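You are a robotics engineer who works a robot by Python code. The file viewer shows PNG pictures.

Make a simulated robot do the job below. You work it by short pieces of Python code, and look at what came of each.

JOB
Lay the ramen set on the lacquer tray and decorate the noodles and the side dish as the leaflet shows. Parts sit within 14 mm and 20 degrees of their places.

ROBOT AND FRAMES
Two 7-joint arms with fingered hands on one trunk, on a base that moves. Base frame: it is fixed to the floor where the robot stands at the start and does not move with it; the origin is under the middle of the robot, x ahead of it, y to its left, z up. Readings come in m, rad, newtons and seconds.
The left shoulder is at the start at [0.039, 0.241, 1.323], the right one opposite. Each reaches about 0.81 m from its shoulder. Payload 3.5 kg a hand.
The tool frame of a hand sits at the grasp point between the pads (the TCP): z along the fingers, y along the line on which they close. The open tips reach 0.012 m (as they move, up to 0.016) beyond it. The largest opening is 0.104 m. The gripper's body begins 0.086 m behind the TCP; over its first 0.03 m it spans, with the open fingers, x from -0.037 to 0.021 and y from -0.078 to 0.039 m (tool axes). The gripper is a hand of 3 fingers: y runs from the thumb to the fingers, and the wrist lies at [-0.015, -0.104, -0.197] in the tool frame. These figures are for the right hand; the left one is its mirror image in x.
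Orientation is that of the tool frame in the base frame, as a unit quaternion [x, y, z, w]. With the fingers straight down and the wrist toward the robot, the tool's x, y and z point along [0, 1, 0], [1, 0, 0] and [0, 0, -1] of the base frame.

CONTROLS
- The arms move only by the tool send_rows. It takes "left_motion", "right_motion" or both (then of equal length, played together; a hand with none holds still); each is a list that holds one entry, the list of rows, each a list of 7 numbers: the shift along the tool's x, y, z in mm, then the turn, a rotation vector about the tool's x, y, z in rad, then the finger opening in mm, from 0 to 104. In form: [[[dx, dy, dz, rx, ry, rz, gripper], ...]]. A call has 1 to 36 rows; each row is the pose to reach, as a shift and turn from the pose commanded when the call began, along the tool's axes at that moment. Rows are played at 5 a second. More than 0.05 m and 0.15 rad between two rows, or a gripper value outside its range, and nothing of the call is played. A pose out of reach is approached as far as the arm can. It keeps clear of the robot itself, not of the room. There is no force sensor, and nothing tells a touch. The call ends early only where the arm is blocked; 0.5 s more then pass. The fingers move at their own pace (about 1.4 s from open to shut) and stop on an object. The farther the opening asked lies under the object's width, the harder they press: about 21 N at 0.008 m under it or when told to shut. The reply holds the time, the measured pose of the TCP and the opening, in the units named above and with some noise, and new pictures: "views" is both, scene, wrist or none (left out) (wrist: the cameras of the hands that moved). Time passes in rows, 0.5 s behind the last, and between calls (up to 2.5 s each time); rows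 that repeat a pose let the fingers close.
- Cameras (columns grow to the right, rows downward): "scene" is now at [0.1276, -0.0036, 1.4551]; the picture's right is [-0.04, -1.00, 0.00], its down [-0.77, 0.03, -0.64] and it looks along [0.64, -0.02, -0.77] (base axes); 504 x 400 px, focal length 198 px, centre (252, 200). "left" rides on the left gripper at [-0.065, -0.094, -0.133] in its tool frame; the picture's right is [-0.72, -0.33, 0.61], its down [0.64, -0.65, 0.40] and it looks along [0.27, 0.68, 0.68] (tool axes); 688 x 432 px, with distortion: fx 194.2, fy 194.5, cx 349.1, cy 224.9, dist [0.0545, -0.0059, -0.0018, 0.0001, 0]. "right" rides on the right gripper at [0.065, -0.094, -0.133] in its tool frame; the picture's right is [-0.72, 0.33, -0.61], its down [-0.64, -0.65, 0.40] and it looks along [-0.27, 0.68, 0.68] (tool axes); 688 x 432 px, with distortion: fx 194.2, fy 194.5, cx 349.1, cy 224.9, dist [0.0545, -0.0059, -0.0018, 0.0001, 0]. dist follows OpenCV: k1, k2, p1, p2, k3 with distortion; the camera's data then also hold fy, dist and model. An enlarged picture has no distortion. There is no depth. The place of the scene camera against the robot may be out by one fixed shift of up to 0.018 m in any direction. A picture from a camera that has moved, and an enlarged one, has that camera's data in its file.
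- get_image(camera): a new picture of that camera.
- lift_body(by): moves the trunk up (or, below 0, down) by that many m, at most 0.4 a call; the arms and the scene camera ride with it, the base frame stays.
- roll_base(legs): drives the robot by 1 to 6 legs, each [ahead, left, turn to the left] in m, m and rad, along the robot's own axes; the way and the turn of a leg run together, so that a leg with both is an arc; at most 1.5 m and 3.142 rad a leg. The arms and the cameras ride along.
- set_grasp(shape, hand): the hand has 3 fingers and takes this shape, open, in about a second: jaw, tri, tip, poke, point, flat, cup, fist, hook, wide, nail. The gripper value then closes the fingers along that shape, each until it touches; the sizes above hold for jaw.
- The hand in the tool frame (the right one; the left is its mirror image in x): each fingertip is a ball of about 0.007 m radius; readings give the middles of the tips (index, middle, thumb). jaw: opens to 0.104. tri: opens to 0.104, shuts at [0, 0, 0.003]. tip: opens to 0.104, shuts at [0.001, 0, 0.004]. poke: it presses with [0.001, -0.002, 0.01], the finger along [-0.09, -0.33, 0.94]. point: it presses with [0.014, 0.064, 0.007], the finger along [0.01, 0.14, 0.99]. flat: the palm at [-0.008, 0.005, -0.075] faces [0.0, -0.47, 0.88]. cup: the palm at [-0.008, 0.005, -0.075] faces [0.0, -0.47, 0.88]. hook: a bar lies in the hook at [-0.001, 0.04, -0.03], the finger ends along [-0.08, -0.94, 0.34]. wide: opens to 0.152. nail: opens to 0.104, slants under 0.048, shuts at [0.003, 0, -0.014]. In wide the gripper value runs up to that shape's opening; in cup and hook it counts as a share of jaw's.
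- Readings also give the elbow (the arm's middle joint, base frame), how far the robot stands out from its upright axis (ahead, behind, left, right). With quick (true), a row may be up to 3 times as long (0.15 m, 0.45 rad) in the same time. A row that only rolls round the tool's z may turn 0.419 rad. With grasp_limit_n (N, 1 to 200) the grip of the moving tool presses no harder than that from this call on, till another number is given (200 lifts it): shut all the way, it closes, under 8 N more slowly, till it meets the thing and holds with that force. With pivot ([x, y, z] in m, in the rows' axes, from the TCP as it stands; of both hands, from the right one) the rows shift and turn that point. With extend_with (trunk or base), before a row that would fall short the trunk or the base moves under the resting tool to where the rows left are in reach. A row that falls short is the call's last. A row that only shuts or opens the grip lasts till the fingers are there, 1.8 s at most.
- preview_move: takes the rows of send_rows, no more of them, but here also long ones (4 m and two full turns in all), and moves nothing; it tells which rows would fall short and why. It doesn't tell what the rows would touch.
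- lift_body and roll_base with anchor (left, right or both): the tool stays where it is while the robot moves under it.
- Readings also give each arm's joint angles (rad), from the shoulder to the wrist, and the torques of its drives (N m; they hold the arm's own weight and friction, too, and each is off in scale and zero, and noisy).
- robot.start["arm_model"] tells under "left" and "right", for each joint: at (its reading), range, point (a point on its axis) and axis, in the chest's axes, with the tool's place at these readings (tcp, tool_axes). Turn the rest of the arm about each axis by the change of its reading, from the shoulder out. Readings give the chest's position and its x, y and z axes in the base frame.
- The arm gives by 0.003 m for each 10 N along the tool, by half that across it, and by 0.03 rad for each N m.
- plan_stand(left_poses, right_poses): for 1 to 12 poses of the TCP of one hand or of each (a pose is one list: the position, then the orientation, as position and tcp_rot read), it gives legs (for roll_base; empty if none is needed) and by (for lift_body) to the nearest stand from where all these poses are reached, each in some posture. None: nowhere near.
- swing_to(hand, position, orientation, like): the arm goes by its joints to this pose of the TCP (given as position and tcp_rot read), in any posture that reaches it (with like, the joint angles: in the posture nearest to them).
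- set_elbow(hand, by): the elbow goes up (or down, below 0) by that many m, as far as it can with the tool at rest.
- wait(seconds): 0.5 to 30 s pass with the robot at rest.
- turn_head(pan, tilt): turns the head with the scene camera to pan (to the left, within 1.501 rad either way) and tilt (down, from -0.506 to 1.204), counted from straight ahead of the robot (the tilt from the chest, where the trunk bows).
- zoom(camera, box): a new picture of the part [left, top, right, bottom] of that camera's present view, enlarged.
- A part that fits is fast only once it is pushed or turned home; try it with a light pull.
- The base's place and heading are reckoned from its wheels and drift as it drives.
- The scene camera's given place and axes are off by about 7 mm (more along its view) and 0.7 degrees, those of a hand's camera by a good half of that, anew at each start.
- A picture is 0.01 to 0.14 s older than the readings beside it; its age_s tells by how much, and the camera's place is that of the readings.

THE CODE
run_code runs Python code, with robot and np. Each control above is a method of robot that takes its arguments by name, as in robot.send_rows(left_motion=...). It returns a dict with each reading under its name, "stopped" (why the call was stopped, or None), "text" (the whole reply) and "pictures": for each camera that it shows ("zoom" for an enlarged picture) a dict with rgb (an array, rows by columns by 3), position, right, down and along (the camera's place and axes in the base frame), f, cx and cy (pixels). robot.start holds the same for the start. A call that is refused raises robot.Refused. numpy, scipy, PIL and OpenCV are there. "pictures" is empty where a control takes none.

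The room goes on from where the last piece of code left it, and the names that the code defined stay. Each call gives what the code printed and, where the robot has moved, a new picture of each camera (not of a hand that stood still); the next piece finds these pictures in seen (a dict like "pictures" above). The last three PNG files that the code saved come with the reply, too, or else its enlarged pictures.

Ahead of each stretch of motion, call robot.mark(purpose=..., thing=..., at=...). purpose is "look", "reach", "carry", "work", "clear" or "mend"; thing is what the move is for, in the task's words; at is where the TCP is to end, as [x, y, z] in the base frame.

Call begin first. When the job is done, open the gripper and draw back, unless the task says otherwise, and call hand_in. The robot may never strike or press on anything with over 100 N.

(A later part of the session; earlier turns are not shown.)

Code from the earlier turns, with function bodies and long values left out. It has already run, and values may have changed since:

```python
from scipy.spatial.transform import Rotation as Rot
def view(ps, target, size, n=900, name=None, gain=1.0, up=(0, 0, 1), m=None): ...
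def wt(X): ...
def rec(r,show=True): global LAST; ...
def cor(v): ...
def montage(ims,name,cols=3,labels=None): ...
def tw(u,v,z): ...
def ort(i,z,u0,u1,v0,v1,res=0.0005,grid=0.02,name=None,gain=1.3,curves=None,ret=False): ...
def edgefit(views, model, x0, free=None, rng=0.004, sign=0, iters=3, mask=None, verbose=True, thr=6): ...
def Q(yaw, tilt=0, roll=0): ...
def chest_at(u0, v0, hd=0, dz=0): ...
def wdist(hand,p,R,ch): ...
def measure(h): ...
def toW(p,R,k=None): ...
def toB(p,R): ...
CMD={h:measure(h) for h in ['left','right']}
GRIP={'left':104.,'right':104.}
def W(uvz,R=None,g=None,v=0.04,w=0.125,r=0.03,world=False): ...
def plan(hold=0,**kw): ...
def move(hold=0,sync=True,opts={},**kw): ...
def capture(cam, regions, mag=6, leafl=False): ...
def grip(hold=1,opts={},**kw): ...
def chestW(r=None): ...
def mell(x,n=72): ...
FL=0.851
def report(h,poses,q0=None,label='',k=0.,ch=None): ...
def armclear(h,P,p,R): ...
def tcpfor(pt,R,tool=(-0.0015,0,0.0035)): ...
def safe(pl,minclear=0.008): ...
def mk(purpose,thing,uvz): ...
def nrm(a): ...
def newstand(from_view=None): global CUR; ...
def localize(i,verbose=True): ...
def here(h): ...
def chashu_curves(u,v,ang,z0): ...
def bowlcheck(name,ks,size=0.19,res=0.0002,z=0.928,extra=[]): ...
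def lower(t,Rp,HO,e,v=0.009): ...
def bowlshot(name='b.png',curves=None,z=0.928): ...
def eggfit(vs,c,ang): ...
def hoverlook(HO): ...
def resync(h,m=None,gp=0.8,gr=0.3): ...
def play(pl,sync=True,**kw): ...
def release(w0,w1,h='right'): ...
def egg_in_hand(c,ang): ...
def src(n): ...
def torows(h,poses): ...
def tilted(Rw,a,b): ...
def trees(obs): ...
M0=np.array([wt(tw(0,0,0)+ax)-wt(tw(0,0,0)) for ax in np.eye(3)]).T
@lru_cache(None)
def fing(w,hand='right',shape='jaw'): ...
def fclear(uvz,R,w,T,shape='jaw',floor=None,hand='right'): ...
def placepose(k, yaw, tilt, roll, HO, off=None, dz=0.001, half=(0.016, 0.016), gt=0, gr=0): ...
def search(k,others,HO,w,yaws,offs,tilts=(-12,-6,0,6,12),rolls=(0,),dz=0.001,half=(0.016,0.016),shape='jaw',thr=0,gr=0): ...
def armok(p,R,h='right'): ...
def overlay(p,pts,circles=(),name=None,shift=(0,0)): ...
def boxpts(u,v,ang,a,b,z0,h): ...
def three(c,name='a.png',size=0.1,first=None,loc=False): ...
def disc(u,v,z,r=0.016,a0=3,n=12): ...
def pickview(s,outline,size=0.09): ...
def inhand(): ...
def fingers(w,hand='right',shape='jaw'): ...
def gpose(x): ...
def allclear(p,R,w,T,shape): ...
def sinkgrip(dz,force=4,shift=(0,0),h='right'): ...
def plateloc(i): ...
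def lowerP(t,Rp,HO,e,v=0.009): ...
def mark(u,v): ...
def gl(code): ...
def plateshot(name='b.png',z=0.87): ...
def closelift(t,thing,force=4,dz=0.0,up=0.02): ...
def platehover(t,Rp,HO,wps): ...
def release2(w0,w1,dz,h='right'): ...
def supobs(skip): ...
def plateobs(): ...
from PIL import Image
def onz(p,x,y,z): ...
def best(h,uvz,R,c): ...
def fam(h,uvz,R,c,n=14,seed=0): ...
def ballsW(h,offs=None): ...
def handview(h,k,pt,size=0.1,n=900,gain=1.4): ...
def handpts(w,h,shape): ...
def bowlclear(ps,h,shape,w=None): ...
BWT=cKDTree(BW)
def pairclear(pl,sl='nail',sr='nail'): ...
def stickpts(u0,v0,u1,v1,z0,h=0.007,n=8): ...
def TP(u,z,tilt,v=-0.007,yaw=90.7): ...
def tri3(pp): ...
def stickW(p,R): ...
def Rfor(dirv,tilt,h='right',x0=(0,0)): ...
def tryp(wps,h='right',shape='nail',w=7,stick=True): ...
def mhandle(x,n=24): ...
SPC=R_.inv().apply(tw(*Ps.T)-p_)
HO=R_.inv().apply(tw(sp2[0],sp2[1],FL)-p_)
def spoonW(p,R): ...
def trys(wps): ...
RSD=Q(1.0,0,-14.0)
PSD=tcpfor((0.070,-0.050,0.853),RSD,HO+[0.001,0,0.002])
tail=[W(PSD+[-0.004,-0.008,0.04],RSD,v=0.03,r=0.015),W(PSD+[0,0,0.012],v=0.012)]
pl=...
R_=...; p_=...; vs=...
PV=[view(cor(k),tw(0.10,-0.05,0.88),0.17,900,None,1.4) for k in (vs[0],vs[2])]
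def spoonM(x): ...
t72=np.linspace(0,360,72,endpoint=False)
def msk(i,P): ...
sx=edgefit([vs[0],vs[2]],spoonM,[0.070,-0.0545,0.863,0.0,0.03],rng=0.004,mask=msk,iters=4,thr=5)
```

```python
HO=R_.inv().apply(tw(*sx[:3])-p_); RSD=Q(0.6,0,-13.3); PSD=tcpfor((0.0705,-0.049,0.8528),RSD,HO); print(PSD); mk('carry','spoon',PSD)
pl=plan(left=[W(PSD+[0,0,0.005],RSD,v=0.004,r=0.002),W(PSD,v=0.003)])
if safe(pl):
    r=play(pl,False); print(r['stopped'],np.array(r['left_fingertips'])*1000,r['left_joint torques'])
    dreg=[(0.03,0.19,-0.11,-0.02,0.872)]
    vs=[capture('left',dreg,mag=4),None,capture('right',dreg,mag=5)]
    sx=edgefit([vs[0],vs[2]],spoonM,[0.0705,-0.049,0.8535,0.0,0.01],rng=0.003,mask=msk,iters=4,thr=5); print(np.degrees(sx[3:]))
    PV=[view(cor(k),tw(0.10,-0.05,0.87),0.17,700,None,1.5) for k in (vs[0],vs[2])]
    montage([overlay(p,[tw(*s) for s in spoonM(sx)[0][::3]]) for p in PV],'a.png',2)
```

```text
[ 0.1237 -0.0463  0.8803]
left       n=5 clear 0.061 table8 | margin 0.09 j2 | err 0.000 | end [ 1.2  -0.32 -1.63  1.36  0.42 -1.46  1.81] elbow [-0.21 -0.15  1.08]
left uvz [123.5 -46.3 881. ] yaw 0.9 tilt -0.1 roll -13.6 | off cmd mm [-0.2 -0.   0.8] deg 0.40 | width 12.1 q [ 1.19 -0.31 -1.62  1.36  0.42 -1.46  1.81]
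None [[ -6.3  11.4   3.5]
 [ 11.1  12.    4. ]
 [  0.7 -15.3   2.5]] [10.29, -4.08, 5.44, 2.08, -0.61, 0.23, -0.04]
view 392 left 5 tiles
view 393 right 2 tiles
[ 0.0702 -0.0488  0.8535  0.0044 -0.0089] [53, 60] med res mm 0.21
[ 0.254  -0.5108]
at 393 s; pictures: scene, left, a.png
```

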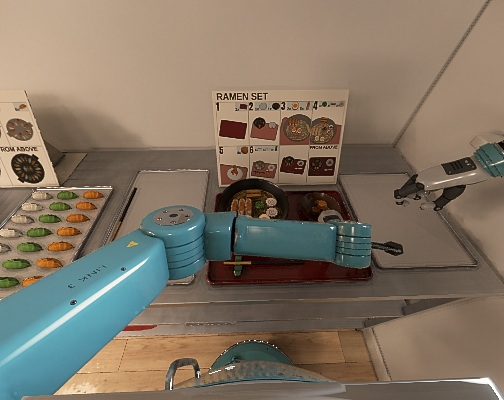

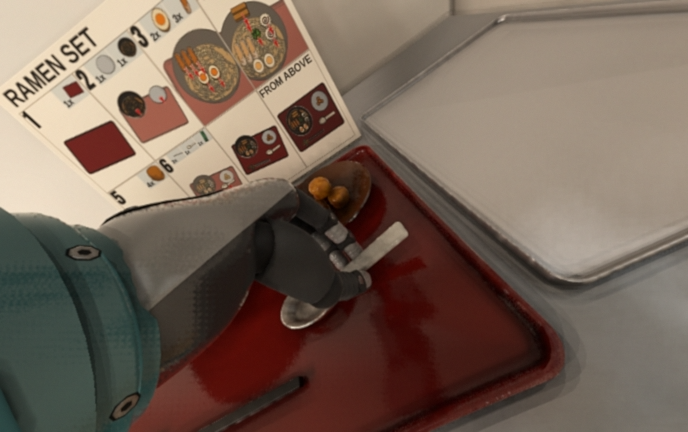

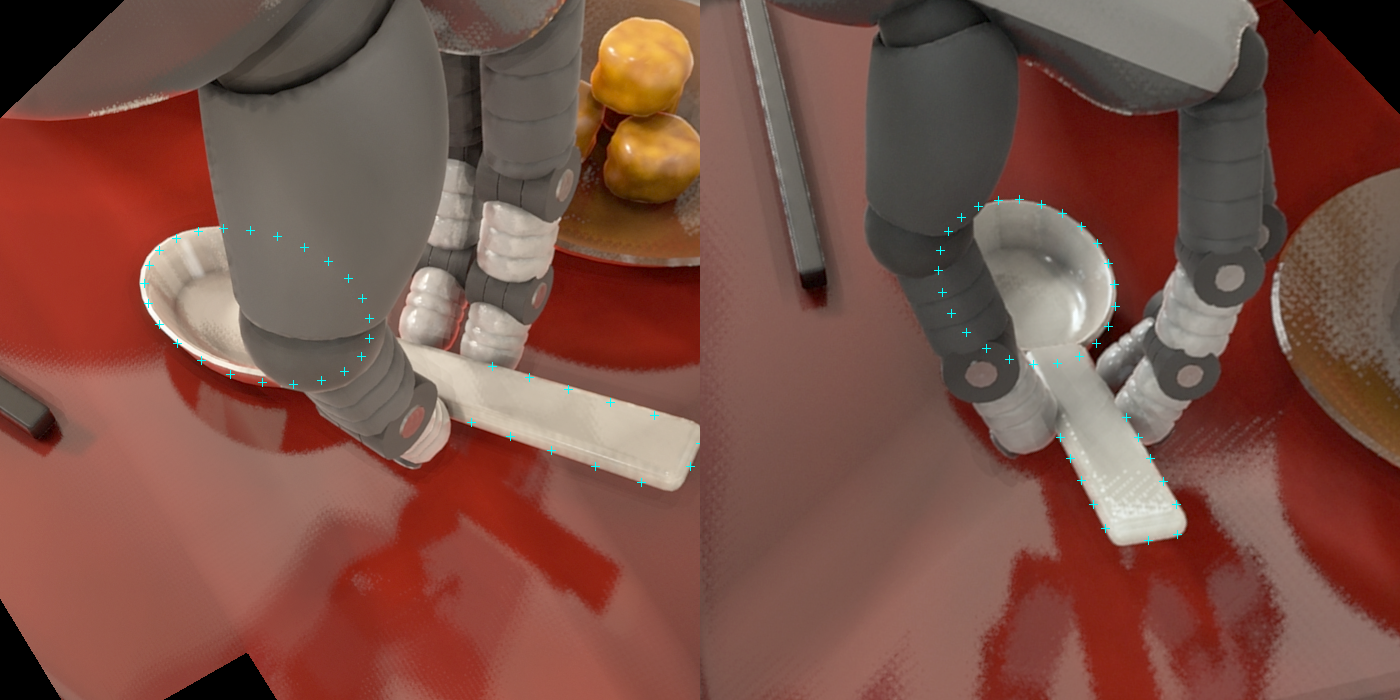

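```python
LUP=np.array([0.07,-0.045,0.975]); mk('clear','spoon',LUP)
release2(18,30,0.0008,'left')
p0=wt(toW(*CMD['left'])[0]); ax=-RSD.apply([0,0,1])@M0.T
pl=plan(left=[W(p0+ax*0.045,v=0.012,r=0.015),W(LUP,Q(3,0,-10),v=0.025)])
print(bowlclear(pl['left'],'left','jaw'))
k=capture('right',dreg,mag=5); a=view(cor(k),tw(0.10,-0.05,0.87),0.17,600,None,1.5)['rgb']
if bowlclear(pl['left'],'left','jaw').min()>15 and safe(pl):
    r=play(pl); print(r['stopped'],r['left_elbow'])
    k=capture('right',dreg,mag=5); b=view(cor(k),tw(0.10,-0.05,0.87),0.17,600,None,1.5)['rgb']
    montage([a,b],'a.png',2)
```

```text
left uvz [123.4 -45.9 880.2] yaw 0.8 tilt -0.0 roll -13.6 | off cmd mm [-0.4  0.4  0.8] deg 0.38 | width 27.8 q [ 1.19 -0.31 -1.62  1.36  0.41 -1.46  1.81]
[ 22.2  21.4 -22.3]
[67. 70. 75. 74. 71. 64. 58. 57.]
view 394 right 2 tiles
left       n=8 clear 0.066 table8 | margin 0.09 j2 | err 0.000 | end [ 1.35 -0.2  -1.46  1.65  0.57 -1.76  1.77] elbow [-0.25 -0.12  1.12]
left uvz [ 68.9 -46.  976.1] yaw 3.0 tilt 0.0 roll -10.0 | off cmd mm [-1.1 -1.   1.1] deg 0.04 | width 27.8 q [ 1.44 -0.19 -1.53  1.66  0.66 -1.71  1.86]
None [0.4707, 0.0976, 1.1409]
view 395 right 2 tiles
at 397 s; pictures: scene, left, a.png
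```

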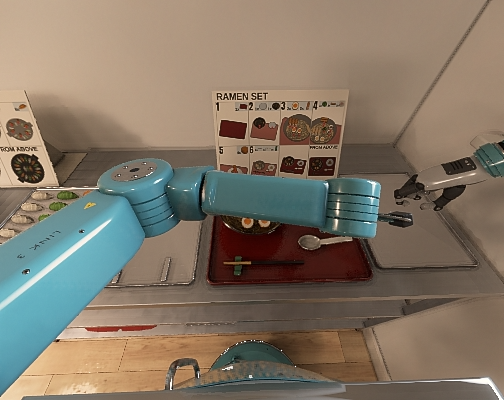

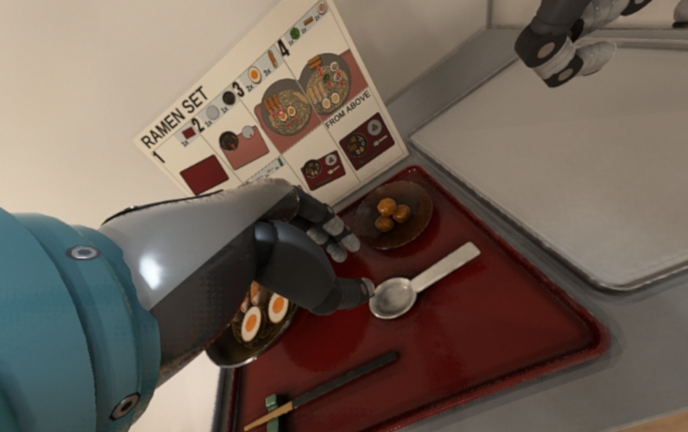

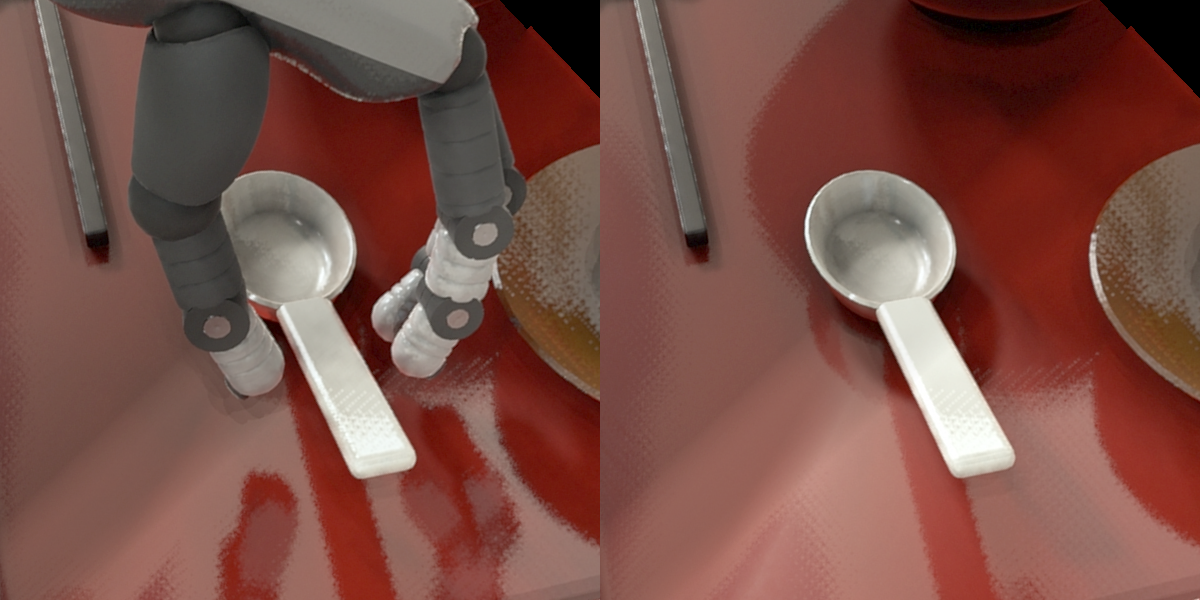

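```python
RL1=Q(90.6,2,0); IXB=np.array([-0.0025,0.013,-0.0105])
PL1=tcpfor((-0.505,0.096,0.8625),RL1,IXB); print(PL1); mk('reach','chopstick',PL1)
rec(robot.set_grasp(shape='nail',hand='left'),False); GRIP['left']=104; resync('left')
pl=plan(left=[W((-0.03,-0.01,0.985),Q(15,0,-6),70,v=0.035),W((-0.27,0.05,0.98),Q(52,0,0),20,v=0.04,r=0.08),W(PL1+[0.005,0,0.07],RL1,14,v=0.04,r=0.03),W(PL1+[0,0,0.014],RL1,14,v=0.016)])
bc=bowlclear(pl['left'],'left','nail'); print(bc)
if bc.min()>20 and safe(pl):
    r=play(pl); print(r['stopped'],np.array(r['left_fingertips'])*1000,r['left_joint torques'],r['left_elbow'])
    reg=[(-0.54,-0.45,0.05,0.14,0.865)]
    vs=[capture('left',reg,mag=4),capture('scene',reg)]
    p_,R_,B=ballsW('left'); Bt=[b+R_.apply([0,0,0.003]) for b in B]; print([wt(b).round(4) for b in Bt])
    PV=[view(cor(k),tw(-0.497,0.096,0.868),0.09,750,None,1.5) for k in vs]
    pts=stickpts(-0.4938,0.182,-0.4922,0.042,FL,n=15)+[tw(-0.514-(v_-0.04)*0.012,v_,0.858) for v_ in np.arange(0.04,0.18,0.01)]
    montage([overlay(p,pts,[(Bt[0],.007),(Bt[1],.0075)]) for p in PV],'a.png',2)
```

```text
[-0.4923  0.0936  0.8516]
[ 56.  46.  56.  51.  55.  59.  51.  49.  52.  64.  87. 115. 140. 170. 203. 226. 229. 228. 227. 227.]
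left       n=20 clear 0.049 table8 | margin 0.00 j6 | err 0.006 | end [ 1.3   0.71 -1.46  1.3   0.77 -1.76  2.18] elbow [-0.51 -0.16  1.12]
left uvz [-491.6   94.5  864.6] yaw 90.7 tilt 2.2 roll 0.1 | off cmd mm [ 0.7  0.8 -1. ] deg 0.26 | width 14.0 q [ 1.56  0.68 -1.88  1.29  1.04 -1.6   2.31]
None [[ -2.9  14.7 -13.3]
 [  9.1  -4.6 -46.5]
 [ -2.5 -15.2 -15.7]] [13.83, 1.66, 5.09, -0.64, -0.46, -0.31, 0.0] [0.3823, 0.337, 1.1703]
view 396 left 2 tiles
view 397 scene 1 tiles
[array([-0.5059,  0.0972,  0.8755]), array([-0.4759,  0.0972,  0.8767])]
at 403 s; pictures: scene, left, a.png
```

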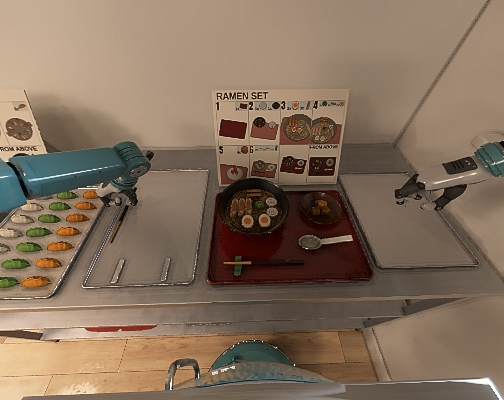

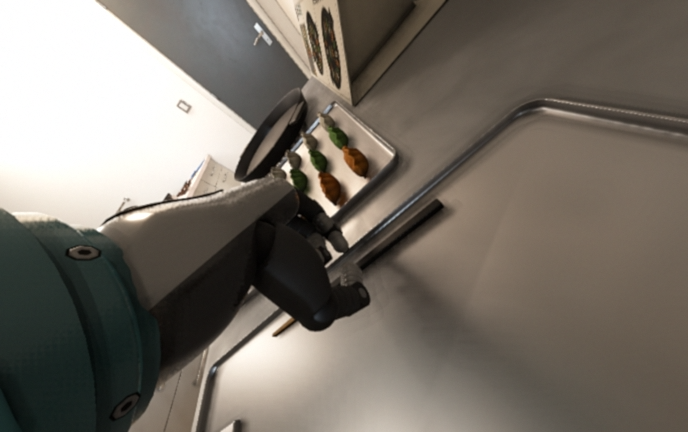

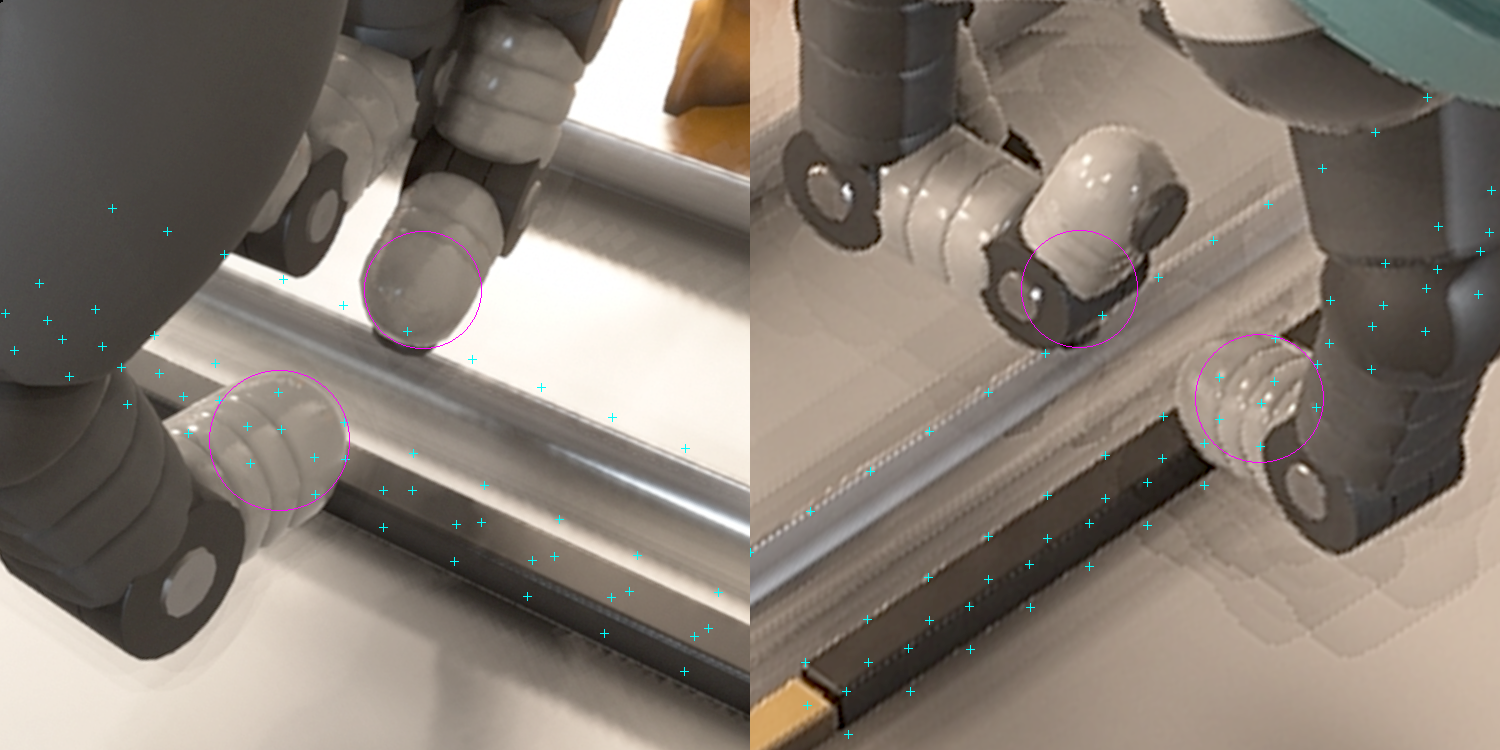

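```python
k=capture('left',[(-0.53,-0.47,0.10,0.19,0.858),(-0.53,-0.47,-0.04,0.03,0.858)],mag=4)
a=ort(k,0.858,-0.525,-0.475,0.10,0.19,res=0.00012,grid=0.005,gain=1.5); b=ort(k,0.851,-0.525,-0.475,0.10,0.19,res=0.00012,grid=0.005,gain=1.5); c=ort(k,0.856,-0.525,-0.475,-0.045,0.045,res=0.00012,grid=0.005,gain=1.5)
Image.fromarray(np.hstack([a,b,c])).save('a.png'); print(wt(cor(k)[0]['position']))
```

```text
view 398 left 5 tiles
[-0.3929  0.1616  0.9921]
at 403 s; pictures: a.png
```

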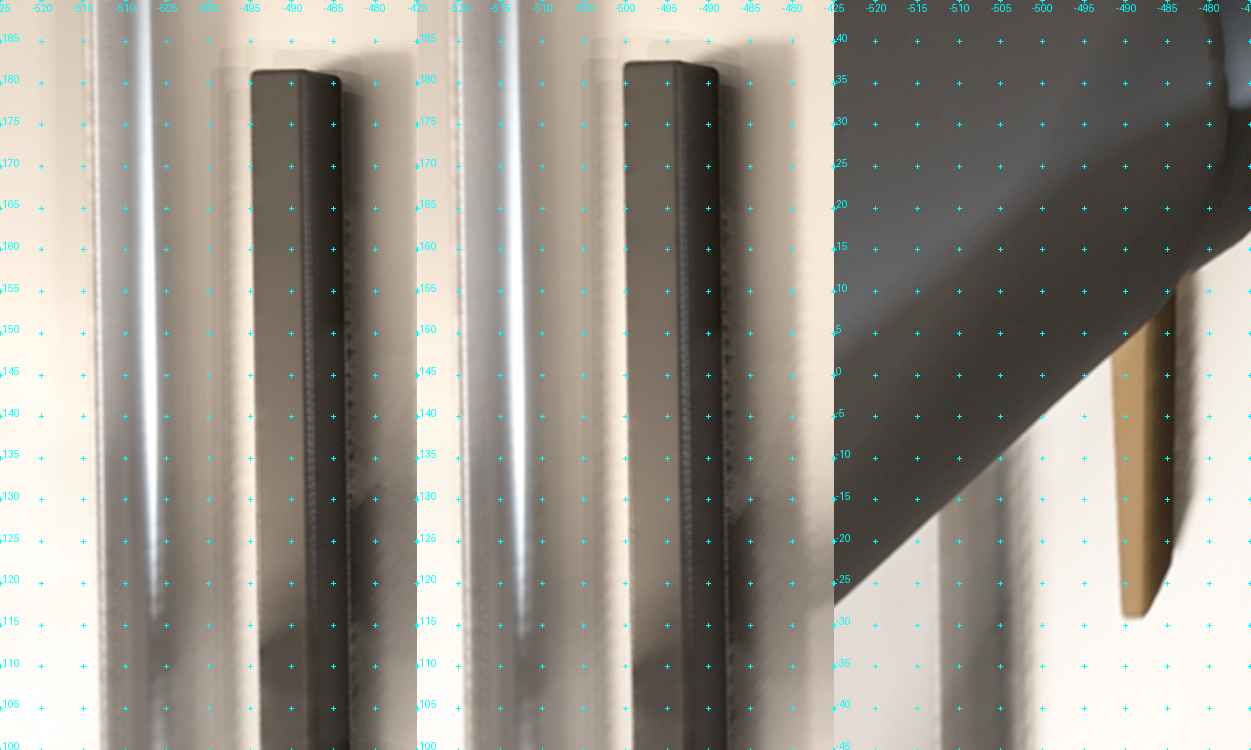

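```python
IXB=R_.inv().apply(Bt[0]-p_)
def TL(u,z,yaw=90.6,v=0.096,tilt=2.2): R=Q(yaw,tilt,0); return tcpfor((u,v,z),R,IXB),R
mk('reach','chopstick',TL(-0.4915,0.8583)[0])
pl=plan(left=[W(*TL(-0.5028,0.8690),v=0.005,r=0.002),W(*TL(-0.5022,0.8628),v=0.004,r=0.002),W(*TL(-0.497,0.8610,89.5),v=0.003,r=0.002),W(*TL(-0.4912,0.8583,88),v=0.003)])
if safe(pl):
    r=play(pl,False); print(r['stopped'],np.array(r['left_fingertips'])*1000,r['left_joint torques'])
    p_,R_,B=ballsW('left'); Bt=[b+R_.apply([0,0,0.003]) for b in B]; z_=[wt(b).round(4) for b in Bt]; print(z_)
    if z_[0][2]<0.8590:
        r=grip(1,opts=dict(grasp_limit_n=5),left=0); print(np.array(r['left_fingertips'])*1000,r['left_joint torques'])
    reg=[(-0.52,-0.45,-0.04,0.19,0.86)]
    vs=[capture('left',reg,mag=4),capture('scene',reg)]
    PV=[view(cor(k),tw(-0.478,0.096,0.858),0.07,700,None,1.6) for k in vs]
    montage([p['rgb'] for p in PV],'a.png',2)
    Image.fromarray(np.hstack([ort(k,0.858,-0.53,-0.43,-0.04,0.20,res=0.0003,grid=0.01) for k in vs])).save('b.png')
```

```text
left       n=8 clear 0.031 table8 | margin 0.41 j6 | err 0.000 | end [ 1.52  0.66 -1.9   1.3   1.02 -1.57  2.32] elbow [-0.5  -0.14  1.16]
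left uvz [-475.    93.2  847.7] yaw 88.3 tilt 2.1 roll -0.1 | off cmd mm [2.  0.5 0.3] deg 0.29 | width 14.5 q [ 1.52  0.66 -1.89  1.3   1.01 -1.58  2.33]
None [[ -2.6  14.6 -14.4]
 [  9.1  -4.6 -46.5]
 [ -3.  -14.4 -14. ]] [12.51, 2.24, 4.69, -0.71, -0.39, -0.27, -0.05]
[array([-0.4891,  0.0962,  0.8597]), array([-0.4601,  0.0957,  0.8582])]
view 399 left 5 tiles
view 400 scene 2 tiles
at 405 s; pictures: scene, left, a.png, b.png
```

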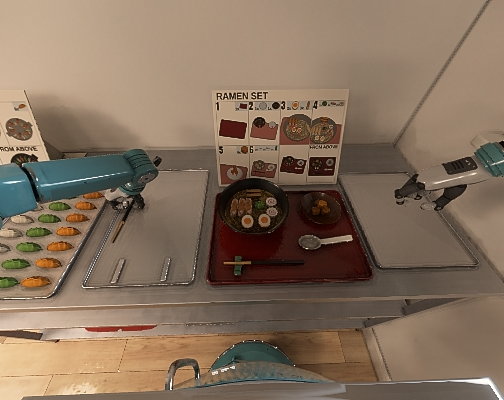

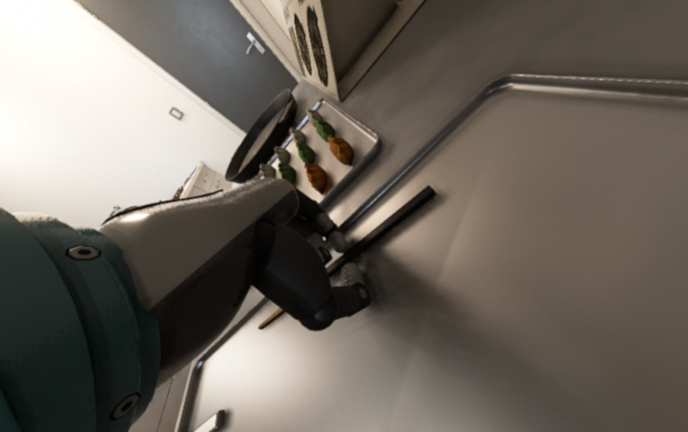

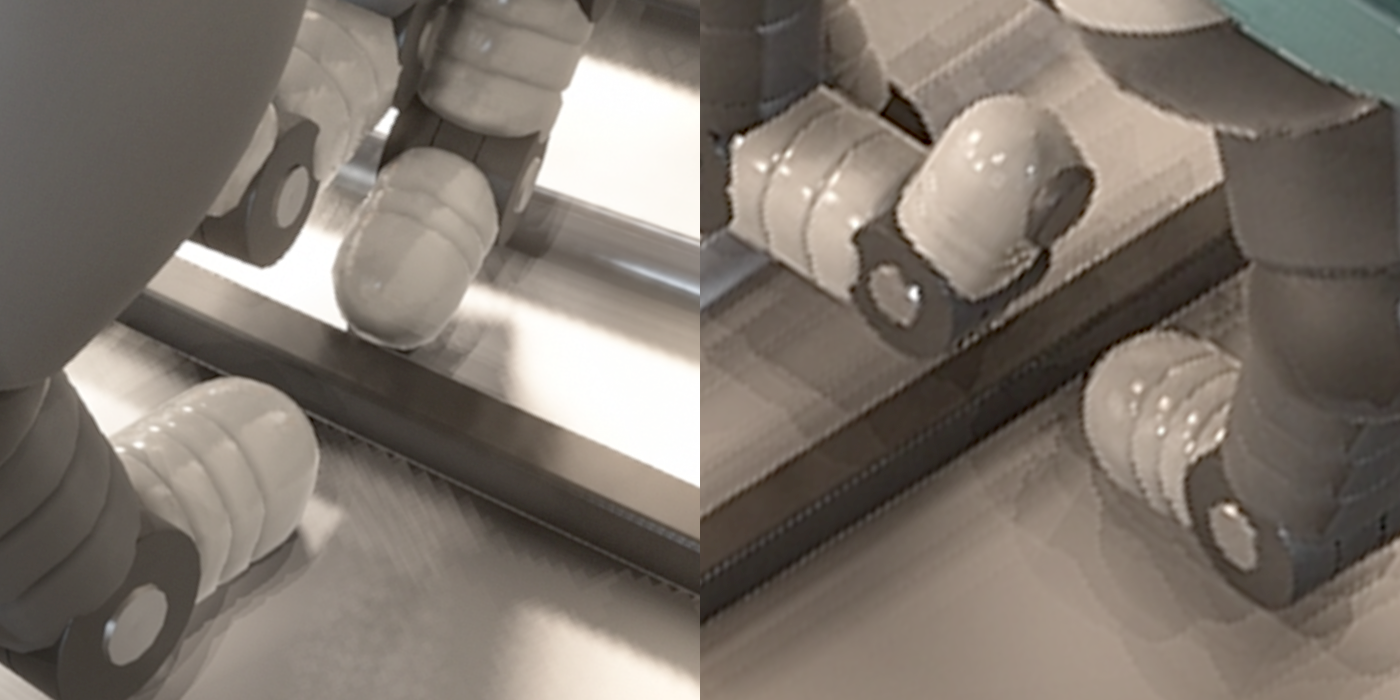

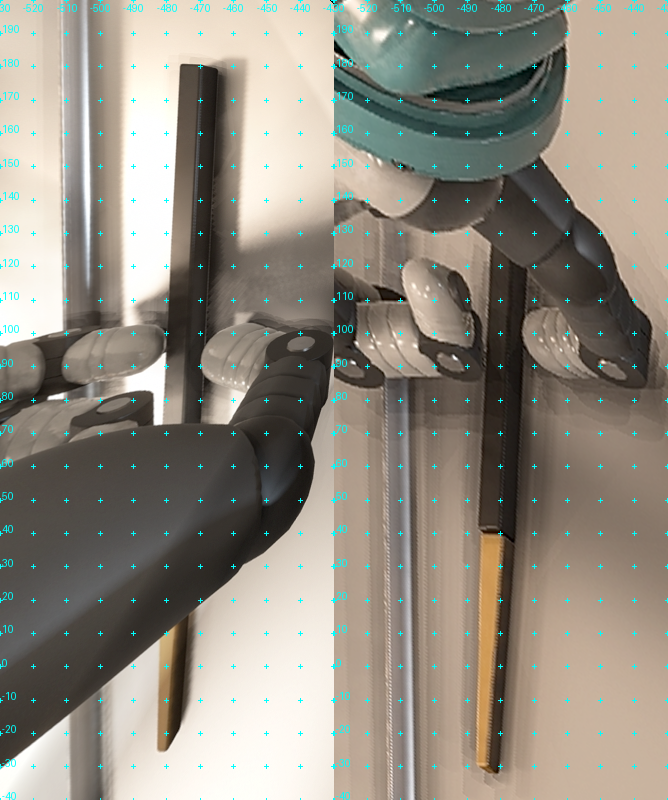

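```python
r=sinkgrip(0.0006,5,(0,0),'left')
kb=capture('left',reg,mag=4)
mk('carry','chopstick',(-0.043,-0.114,0.862))
w_=r['left_width']; print(w_)
if 0.002<w_<0.008:
    p0=wt(toW(*CMD['left'])[0])
    r=move(sync=False,left=[W(p0+[0.001,0,0.021],v=0.007)]); print(np.array(r['left_fingertips'])*1000,r['left_joint torques'])
reg=[(-0.52,-0.45,-0.04,0.19,0.875)]
vs=[capture('left',reg,mag=4),capture('scene',reg),capture('right',reg,mag=6)]
montage([handview('left',kb,(-0.02,0,-.01),0.18,600,1.6)['rgb'],handview('left',vs[0],(-0.02,0,-.01),0.18,600,1.6)['rgb'],handview('left',kb,(0.0,0,-.01),0.06,600,1.6)['rgb'],handview('left',vs[0],(0.0,0,-.01),0.06,600,1.6)['rgb']],'a.png',2)
```

```text
left uvz [-477.4   92.   846.4] yaw 88.2 tilt 2.1 roll -0.1 | off cmd mm [-0.3 -0.6 -0.5] deg 0.28 | width 6.1 q [ 1.52  0.66 -1.89  1.3   1.01 -1.57  2.33]
[[ -3.7   8.2 -13.8]
 [  8.3  -3.9 -48.6]
 [ -2.  -12.  -16.2]] [13.47  1.02  4.91 -0.91 -0.46 -0.33  0.01]
view 401 left 5 tiles
0.0061
left uvz [-475.9   93.   869.1] yaw 88.1 tilt 2.1 roll -0.2 | off cmd mm [0.1 0.4 1.2] deg 0.20 | width 4.1 q [ 1.57  0.68 -1.9   1.34  1.04 -1.6   2.33]
[[ -4.5   6.3 -14.1]
 [  8.1  -3.6 -57.4]
 [ -2.9 -10.5 -15.7]] [13.89, 1.85, 5.39, -0.64, -0.38, -0.4, -0.07]
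view 402 left 5 tiles
view 403 scene 2 tiles
view 404 right 1 tiles
at 407 s; pictures: scene, left, a.png
```

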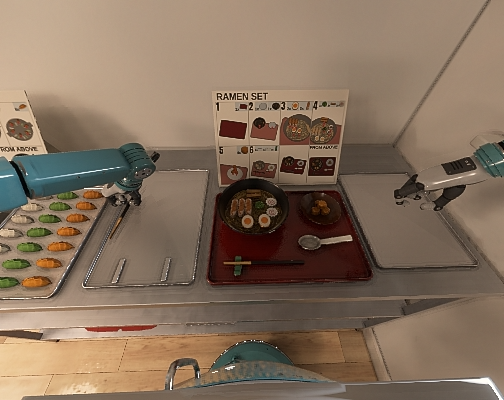

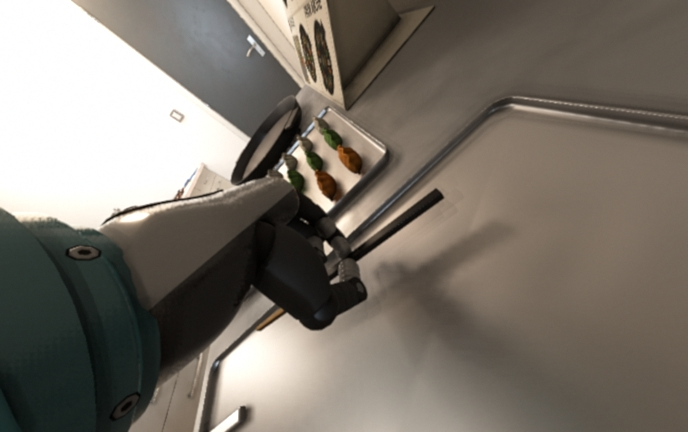

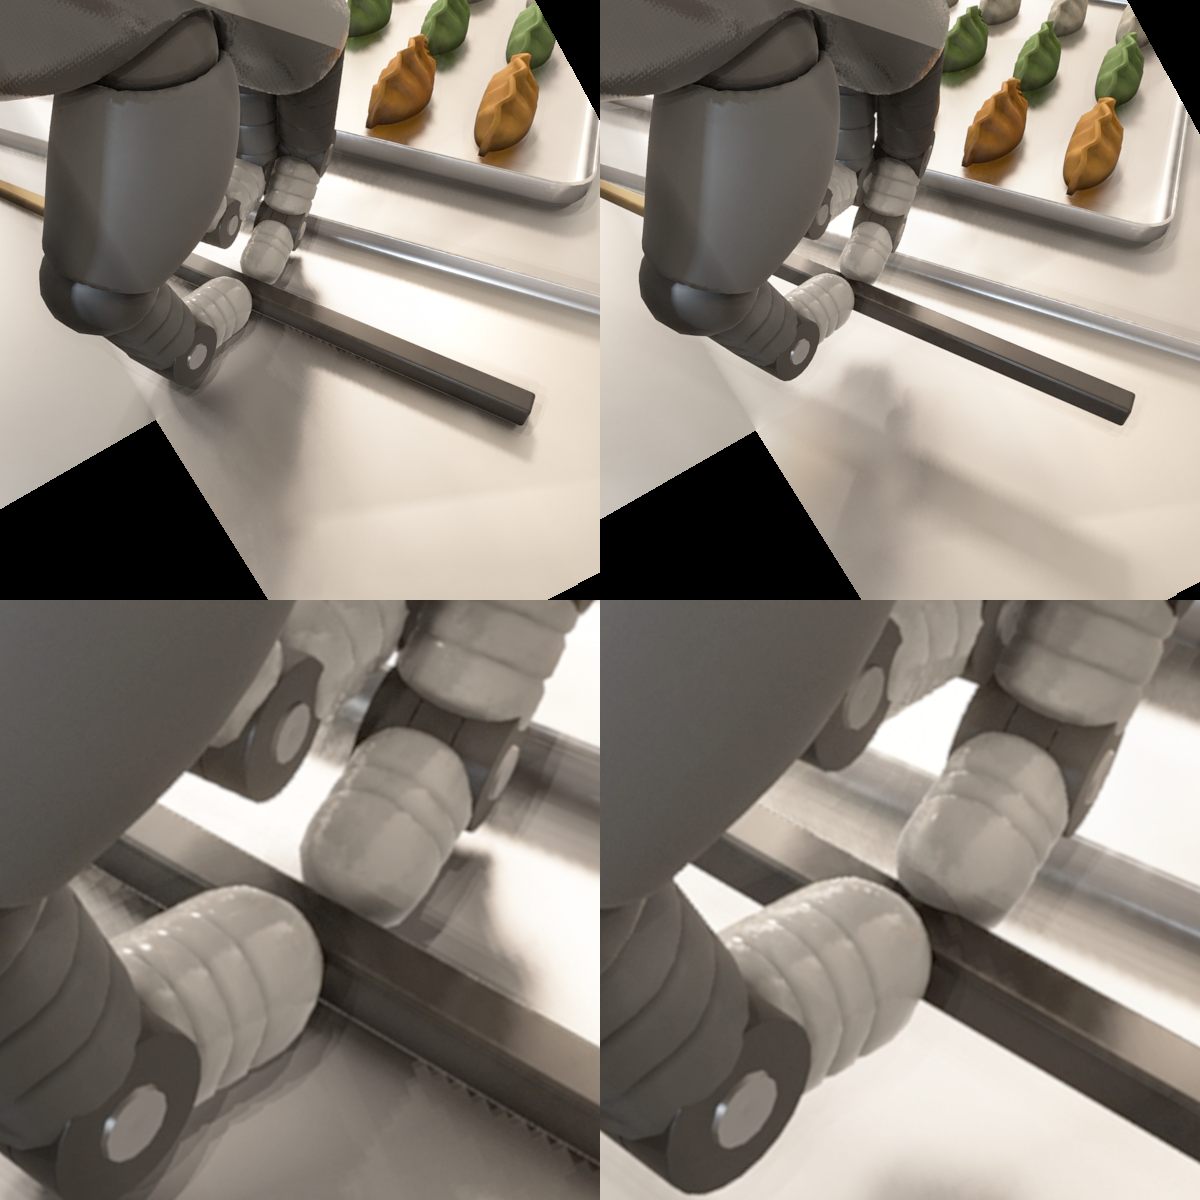

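```python
GP=np.array([-0.0035,-0.001,-0.0085]); DS=np.array([1.0,0.01,0.01]); DS/=np.linalg.norm(DS); LT=0.1245
yr=Rfor(np.array([-1.0,0,0.0]),3.0); print(yr)
RL2=Q(yr[0],3.0,yr[1]); PL2=tcpfor((-0.168+LT,-0.1135,0.8705),RL2,GP); print(PL2)
tail=[W(PL2+[-0.012,-0.006,0.022],RL2,v=0.025,r=0.01),W(PL2+[0,0,0.008],v=0.008)]
plA=tryp([W((-0.46,0.08,0.888),Q(82,2,0),v=0.02,r=0.015),W((-0.27,-0.10,0.89),Q(38,2,0),v=0.033,r=0.07),W((-0.15,-0.125,0.888),Q(16,3,0),v=0.03,r=0.04)]+tail,'left')
plB=tryp([W((-0.46,0.08,0.888),Q(82,2,0),v=0.02,r=0.015),W((-0.27,-0.10,0.89),Q(20,2,0),v=0.033,r=0.07),W((-0.15,-0.122,0.888),Q(3,3,0),v=0.03,r=0.04)]+tail,'left')
```

```text
[0.5737 0.5429]
[-0.0471 -0.1121  0.8621]
bowl 11.0 stick-bowl 32 minv -0.169
           n=21 clear 0.050 bowl8 | margin 0.09 j6 | err 0.000 | end [ 1.53 -0.07 -2.01  2.03  0.67 -1.71  2.24] elbow [-0.29 -0.1   1.15]
left hand would fall short: row 14, 15, 16, 17, 18, 19, 20, 21 (row 14: the arm would meet the robot's body; short by 0.027 m and 0.087 rad; the last pose is in reach with the trunk moved by 0.05 m; with extend_with the robot looks for a place from which the rows are in reach)
bowl 11.0 stick-bowl 48 minv -0.136
           n=21 clear 0.050 bowl8 | margin 0.04 j4 | err 0.000 | end [ 1.47 -0.04 -1.97  2.03  0.63 -1.75  2.19] elbow [-0.3  -0.1   1.14]
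left hand would fall short: row 15, 16, 17, 18, 19, 20, 21 (row 15: the arm would meet the robot's body; short by 0.029 m and 0.052 rad; the last pose is in reach with the trunk moved by 0.05 m; with extend_with the robot looks for a place from which the rows are in reach)
at 407 s; pictures: scene
```

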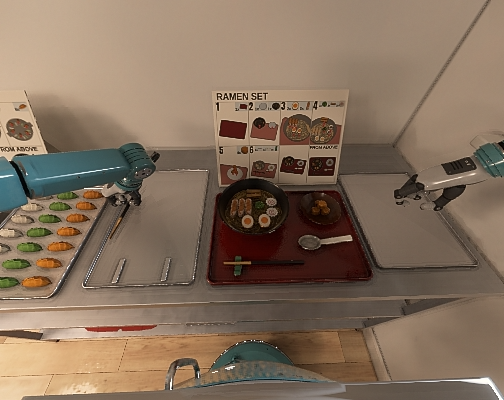

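```python
def poseB(uvz,R): p,Rb=toB(tw(*uvz),R); return [float(a) for a in np.r_[p,Rb.as_quat()]]
p_,R_=toW(*measure('left'))
r_=robot.plan_stand(left_poses=[poseB(wt(p_),R_),poseB((-0.15,-0.122,0.888),Q(3,3,0)),poseB(PL2+[-0.012,-0.006,0.022],RL2),poseB(PL2,RL2)]); print(r_['text'][:400])
c0=chestW(); print(wt(c0[0]))
for dz in (0.05,0.08,0.10):
    c1=chest_at(-0.094,-0.456,0,0.05+dz); print(dz,wt(c1[0]).round(3),'d now %.3f'%wdist('left',p_,R_,c1),'d place %.3f'%wdist('left',tw(*PL2),RL2,c1)); report('left',[(p_,R_,0)]*3+plB['left'],ch=c1,k=0.1)
```

```text
legs: [[-0.075, 0.0, 0.0]]
by: -0.2
[-0.0932 -0.4101  1.2168]
0.05 [-0.094 -0.423  1.266] d now 0.519 d place 0.389
           n=24 clear 0.050 bowl8 | margin 0.19 j4 | err 0.000 | end [ 1.23  0.02 -1.95  1.9   0.41 -1.71  2.04] elbow [-0.31 -0.13  1.13]
0.08 [-0.094 -0.43   1.296] d now 0.538 d place 0.410
           n=24 clear 0.050 bowl8 | margin 0.29 j4 | err 0.000 | end [ 1.07  0.06 -1.89  1.81  0.27 -1.67  1.93] elbow [-0.32 -0.16  1.12]
0.1 [-0.094 -0.435  1.316] d now 0.552 d place 0.424
           n=24 clear 0.050 bowl8 | margin 0.34 j6 | err 0.000 | end [ 0.98  0.07 -1.86  1.74  0.2  -1.62  1.87] elbow [-0.33 -0.18  1.13]
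at 407 s; pictures: scene
```

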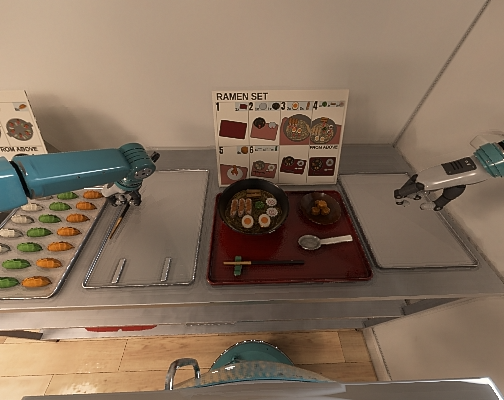

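```python
def pv(uvz,R):
    ps=plan(left=[W((-0.30,0.02,0.89),Q(20,2,0)),W((uvz[0],0.0,uvz[2]),R),W(uvz,R,v=0.01)])['left']; st=int(np.ceil(len(ps)/36)); ps=ps[::-1][::st][::-1]
    t=robot.preview_move(left_motion=[torows('left',ps)])['text'].split('\n')[0]
    import re
    m=re.search(r'\(row (\d+)',t)
    return ('ok' if not m else 'first short at v=%.3f | '%wt(ps[int(m.group(1))-1][0])[1]+t[t.index('(row'):][:170].replace('with extend_with','').replace('the last pose is ',''))
for uvz,R in [(PL2,RL2),(PL2+[0,0,0.022],RL2),((-0.15,-0.122,0.888),Q(3,3,0)),((-0.10,-0.122,0.888),Q(3,3,0)),((-0.22,-0.115,0.888),Q(5,3,0)),(PL2+[0,0,-0.05],RL2),(PL2+[0,0,-0.10],RL2),((-0.12,-0.122,0.80),Q(3,3,0))]:
    print(np.round(uvz,3),pv(np.array(uvz),R))
for ps in ([poseB(PL2,RL2)],[poseB((-0.15,-0.122,0.888),Q(3,3,0))],[poseB(wt(p_),R_)],[poseB(wt(p_),R_),poseB(PL2,RL2)]): print(robot.plan_stand(left_poses=ps)['text'].replace('\n',' '))
```

```text
[-0.047 -0.112  0.862] ok
[-0.047 -0.112  0.884] first short at v=-0.112 | (row 28: the arm would meet the robot's body; short by 0.004 m and 0.0 rad; in reach with the trunk moved by 0.05 m;  the robot looks for
[-0.15  -0.122  0.888] first short at v=-0.117 | (row 25: the arm would meet the robot's body; short by 0.004 m and 0.0 rad; in reach with the trunk moved by 0.05 m;  the robot looks for
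[-0.1   -0.122  0.888] first short at v=-0.117 | (row 27: the arm would meet the robot's body; short by 0.012 m and 0.0 rad; in reach with the trunk moved by 0.1 m;  the robot looks for 
[-0.22  -0.115  0.888] ok
[-0.047 -0.112  0.812] ok
[-0.047 -0.112  0.762] ok
[-0.12  -0.122  0.8  ] ok
legs: [] by: 0.1
legs: [] by: 0.1
legs: [] by: -0.1
legs: [[0.0, 0.0, -0.262]] by: 0.0
at 407 s; pictures: scene
```

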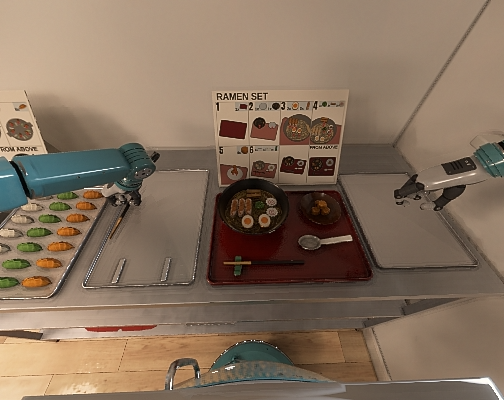

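```python
mk('carry','chopstick',PL2)
r=rec(robot.lift_body(by=0.10,anchor='left')); print(r['stopped'],r['chest position'],np.array(r['left_fingertips'])*1000)
for hh in CMD: CMD[hh]=measure(hh)
ch=chestW(); print(here('left'),here('right'))
tail=[W(PL2+[-0.012,-0.006,0.020],RL2,v=0.025,r=0.01),W(PL2+[0,0,0.008],v=0.008)]
plB=tryp([W((-0.46,0.08,0.888),Q(82,2,0),v=0.02,r=0.015),W((-0.27,-0.10,0.888),Q(22,2,0),v=0.033,r=0.07),W((-0.15,-0.124,0.885),Q(3,3,0),v=0.03,r=0.04),W((-0.085,-0.123,0.884),Q(1,3,0.3),v=0.028,r=0.015)]+tail,'left')
print(bowlclear(plB['left'],'left','nail',7),[int(1000*stickW(p,R)[:,2].min()) for p,R,g in plB['left']])
k=capture('left',reg,mag=4)
montage([handview('left',vs[0],(-0.02,0,-.01),0.18,600,1.6)['rgb'],handview('left',k,(-0.02,0,-.01),0.18,600,1.6)['rgb']],'a.png',2)
```

```text
time_s: 409.4
left_position: [0.6188, 0.362, 0.8691]
left_tcp_rot: [-0.096, 0.995, 0.018, -0.001]
left_width: 0.0041
left_shape: nail
left_fingertips: [[-0.0045, 0.0063, -0.0141], [0.0081, -0.0036, -0.0574], [-0.0029, -0.0105, -0.0157]]
left_joint angles: [1.302, 0.454, -1.941, 0.888, 1.033, -1.361, 2.253]
left_joint torques: [14.97, 2.57, 3.64, -1.0, -0.43, -0.42, 0.02]
left_elbow: [0.3921, 0.2755, 1.2115]
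right_position: [0.6673, -0.4031, 1.0991]
right_tcp_rot: [0.011, 1.0, 0.001, 0.001]
right_width: 0.0237
right_shape: nail
right_fingertips: [[0.0022, 0.0186, -0.0144], [-0.0088, -0.0041, -0.0475], [0.0015, -0.0195, -0.0148]]
right_joint angles: [0.913, 1.272, -0.73, 1.627, 1.946, -1.403, -1.072]
right_joint torques: [8.15, 7.52, 6.04, 1.15, 0.68, 0.24, 0.01]
right_elbow: [0.4205, -0.6116, 1.255]
trunk travel left (down, up): [-0.41, 0.344]
robot x, y, heading: [0.1712, -0.133, 0.225]
stands out: [0.625, 0.24, 0.431, 0.587]
chest position: [0.1919, -0.1287, 1.3123]
chest axes: [[0.9726, 0.2251, -0.0576], [-0.2254, 0.9743, 0.0], [0.0561, 0.013, 0.9983]]
head pan, tilt: [-0.038, 0.88]
None [0.1919, -0.1287, 1.3123] [[ -4.5   6.3 -14.1]
 [  8.1  -3.6 -57.4]
 [ -2.9 -10.5 -15.7]]
[-0.4747  0.0915  0.867 ] [ 0.2792 -0.0304  1.099 ]
bowl 11.0 stick-bowl 48 minv -0.14
           n=21 clear 0.050 bowl8 | margin 0.31 j3 | err 0.000 | end [ 1.26 -0.06 -2.14  1.76  0.45 -1.53  2.18] elbow [-0.29 -0.14  1.19]
every row is in reach
[207. 196. 174. 154. 139. 128. 123. 122. 123. 108.  87.  67.  48.  33.  23.  17.  15.  12.  12.  11.  11.] [881, 893, 895, 895, 895, 895, 895, 895, 895, 895, 894, 894, 893, 892, 892, 892, 891, 890, 886, 881, 878]
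view 405 left 5 tiles
at 409 s; pictures: scene, right, a.png
```

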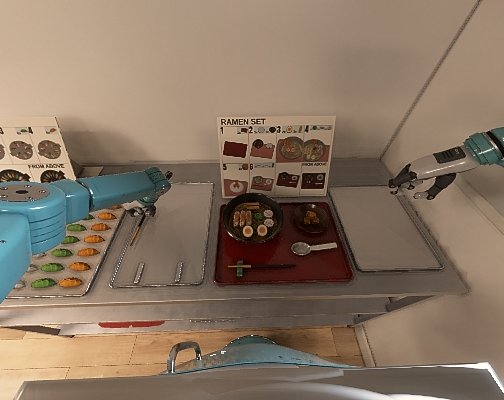

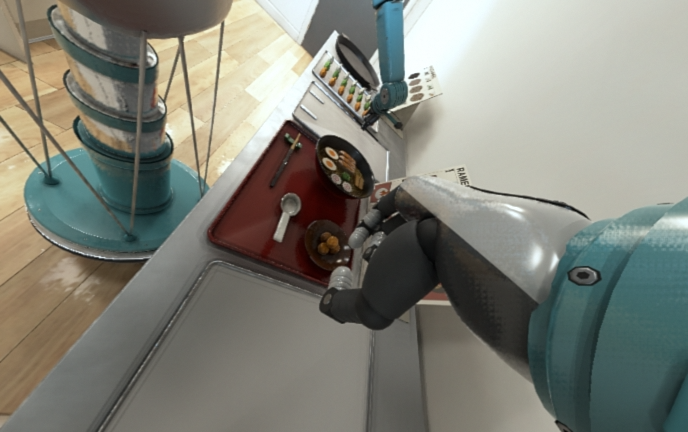

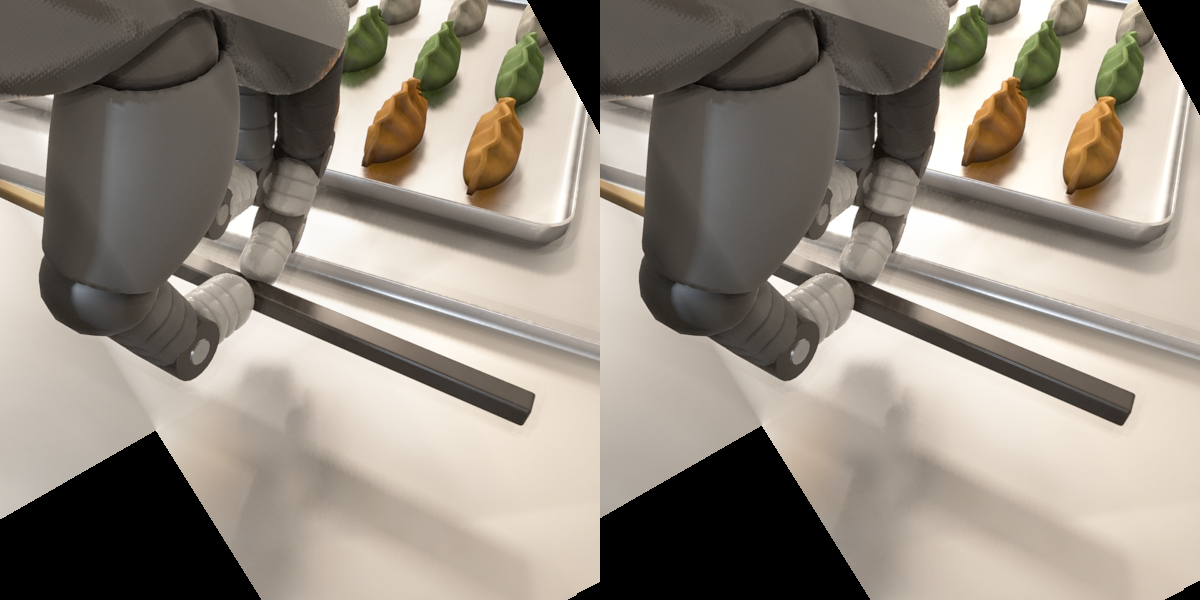

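```python
pl=plB
if safe(pl):
    r=play(pl); print(r['stopped'],np.array(r['left_fingertips'])*1000,r['left_joint torques'],r['left_elbow'])
    reg=[(-0.18,0.05,-0.14,-0.08,0.872)]
    vs=[capture('left',reg,mag=4),capture('scene',reg),capture('right',reg,mag=6)]
    p_,R_=toW(*measure('left')); SW=stickW(p_,R_); print(SW[[0,-1]])
    PV=[view(cor(k),tw(-0.14,-0.11,0.872),0.09,500,None,1.5) for k in vs]+[view(cor(k),tw(0.01,-0.11,0.868),0.11,500,None,1.7) for k in vs]
    montage([overlay(p,[tw(*s) for s in SW]) for p in PV],'a.png',3)
```

```text
left       n=21 clear 0.050 bowl8 | margin 0.31 j3 | err 0.000 | end [ 1.26 -0.06 -2.14  1.76  0.45 -1.53  2.18] elbow [-0.29 -0.14  1.19]
left uvz [ -50.1 -112.1  870.9] yaw 0.3 tilt 3.1 roll 0.4 | off cmd mm [-3.1 -0.1  0.8] deg 0.37 | width 3.5 q [ 1.11  0.02 -2.01  1.75  0.31 -1.58  2.03]
None [[ -4.5   6.3 -14.1]
 [  8.1  -3.6 -57.4]
 [ -3.4 -10.6 -14.7]] [10.32, -1.56, 5.03, 2.34, -0.57, -0.23, 0.01] [0.4091, 0.1502, 1.1602]
view 406 left 5 tiles
view 407 scene 2 tiles
view 408 right 2 tiles
[[ 0.0389 -0.114   0.8795]
 [-0.1711 -0.113   0.8789]]
at 415 s; pictures: scene, left, a.png
```

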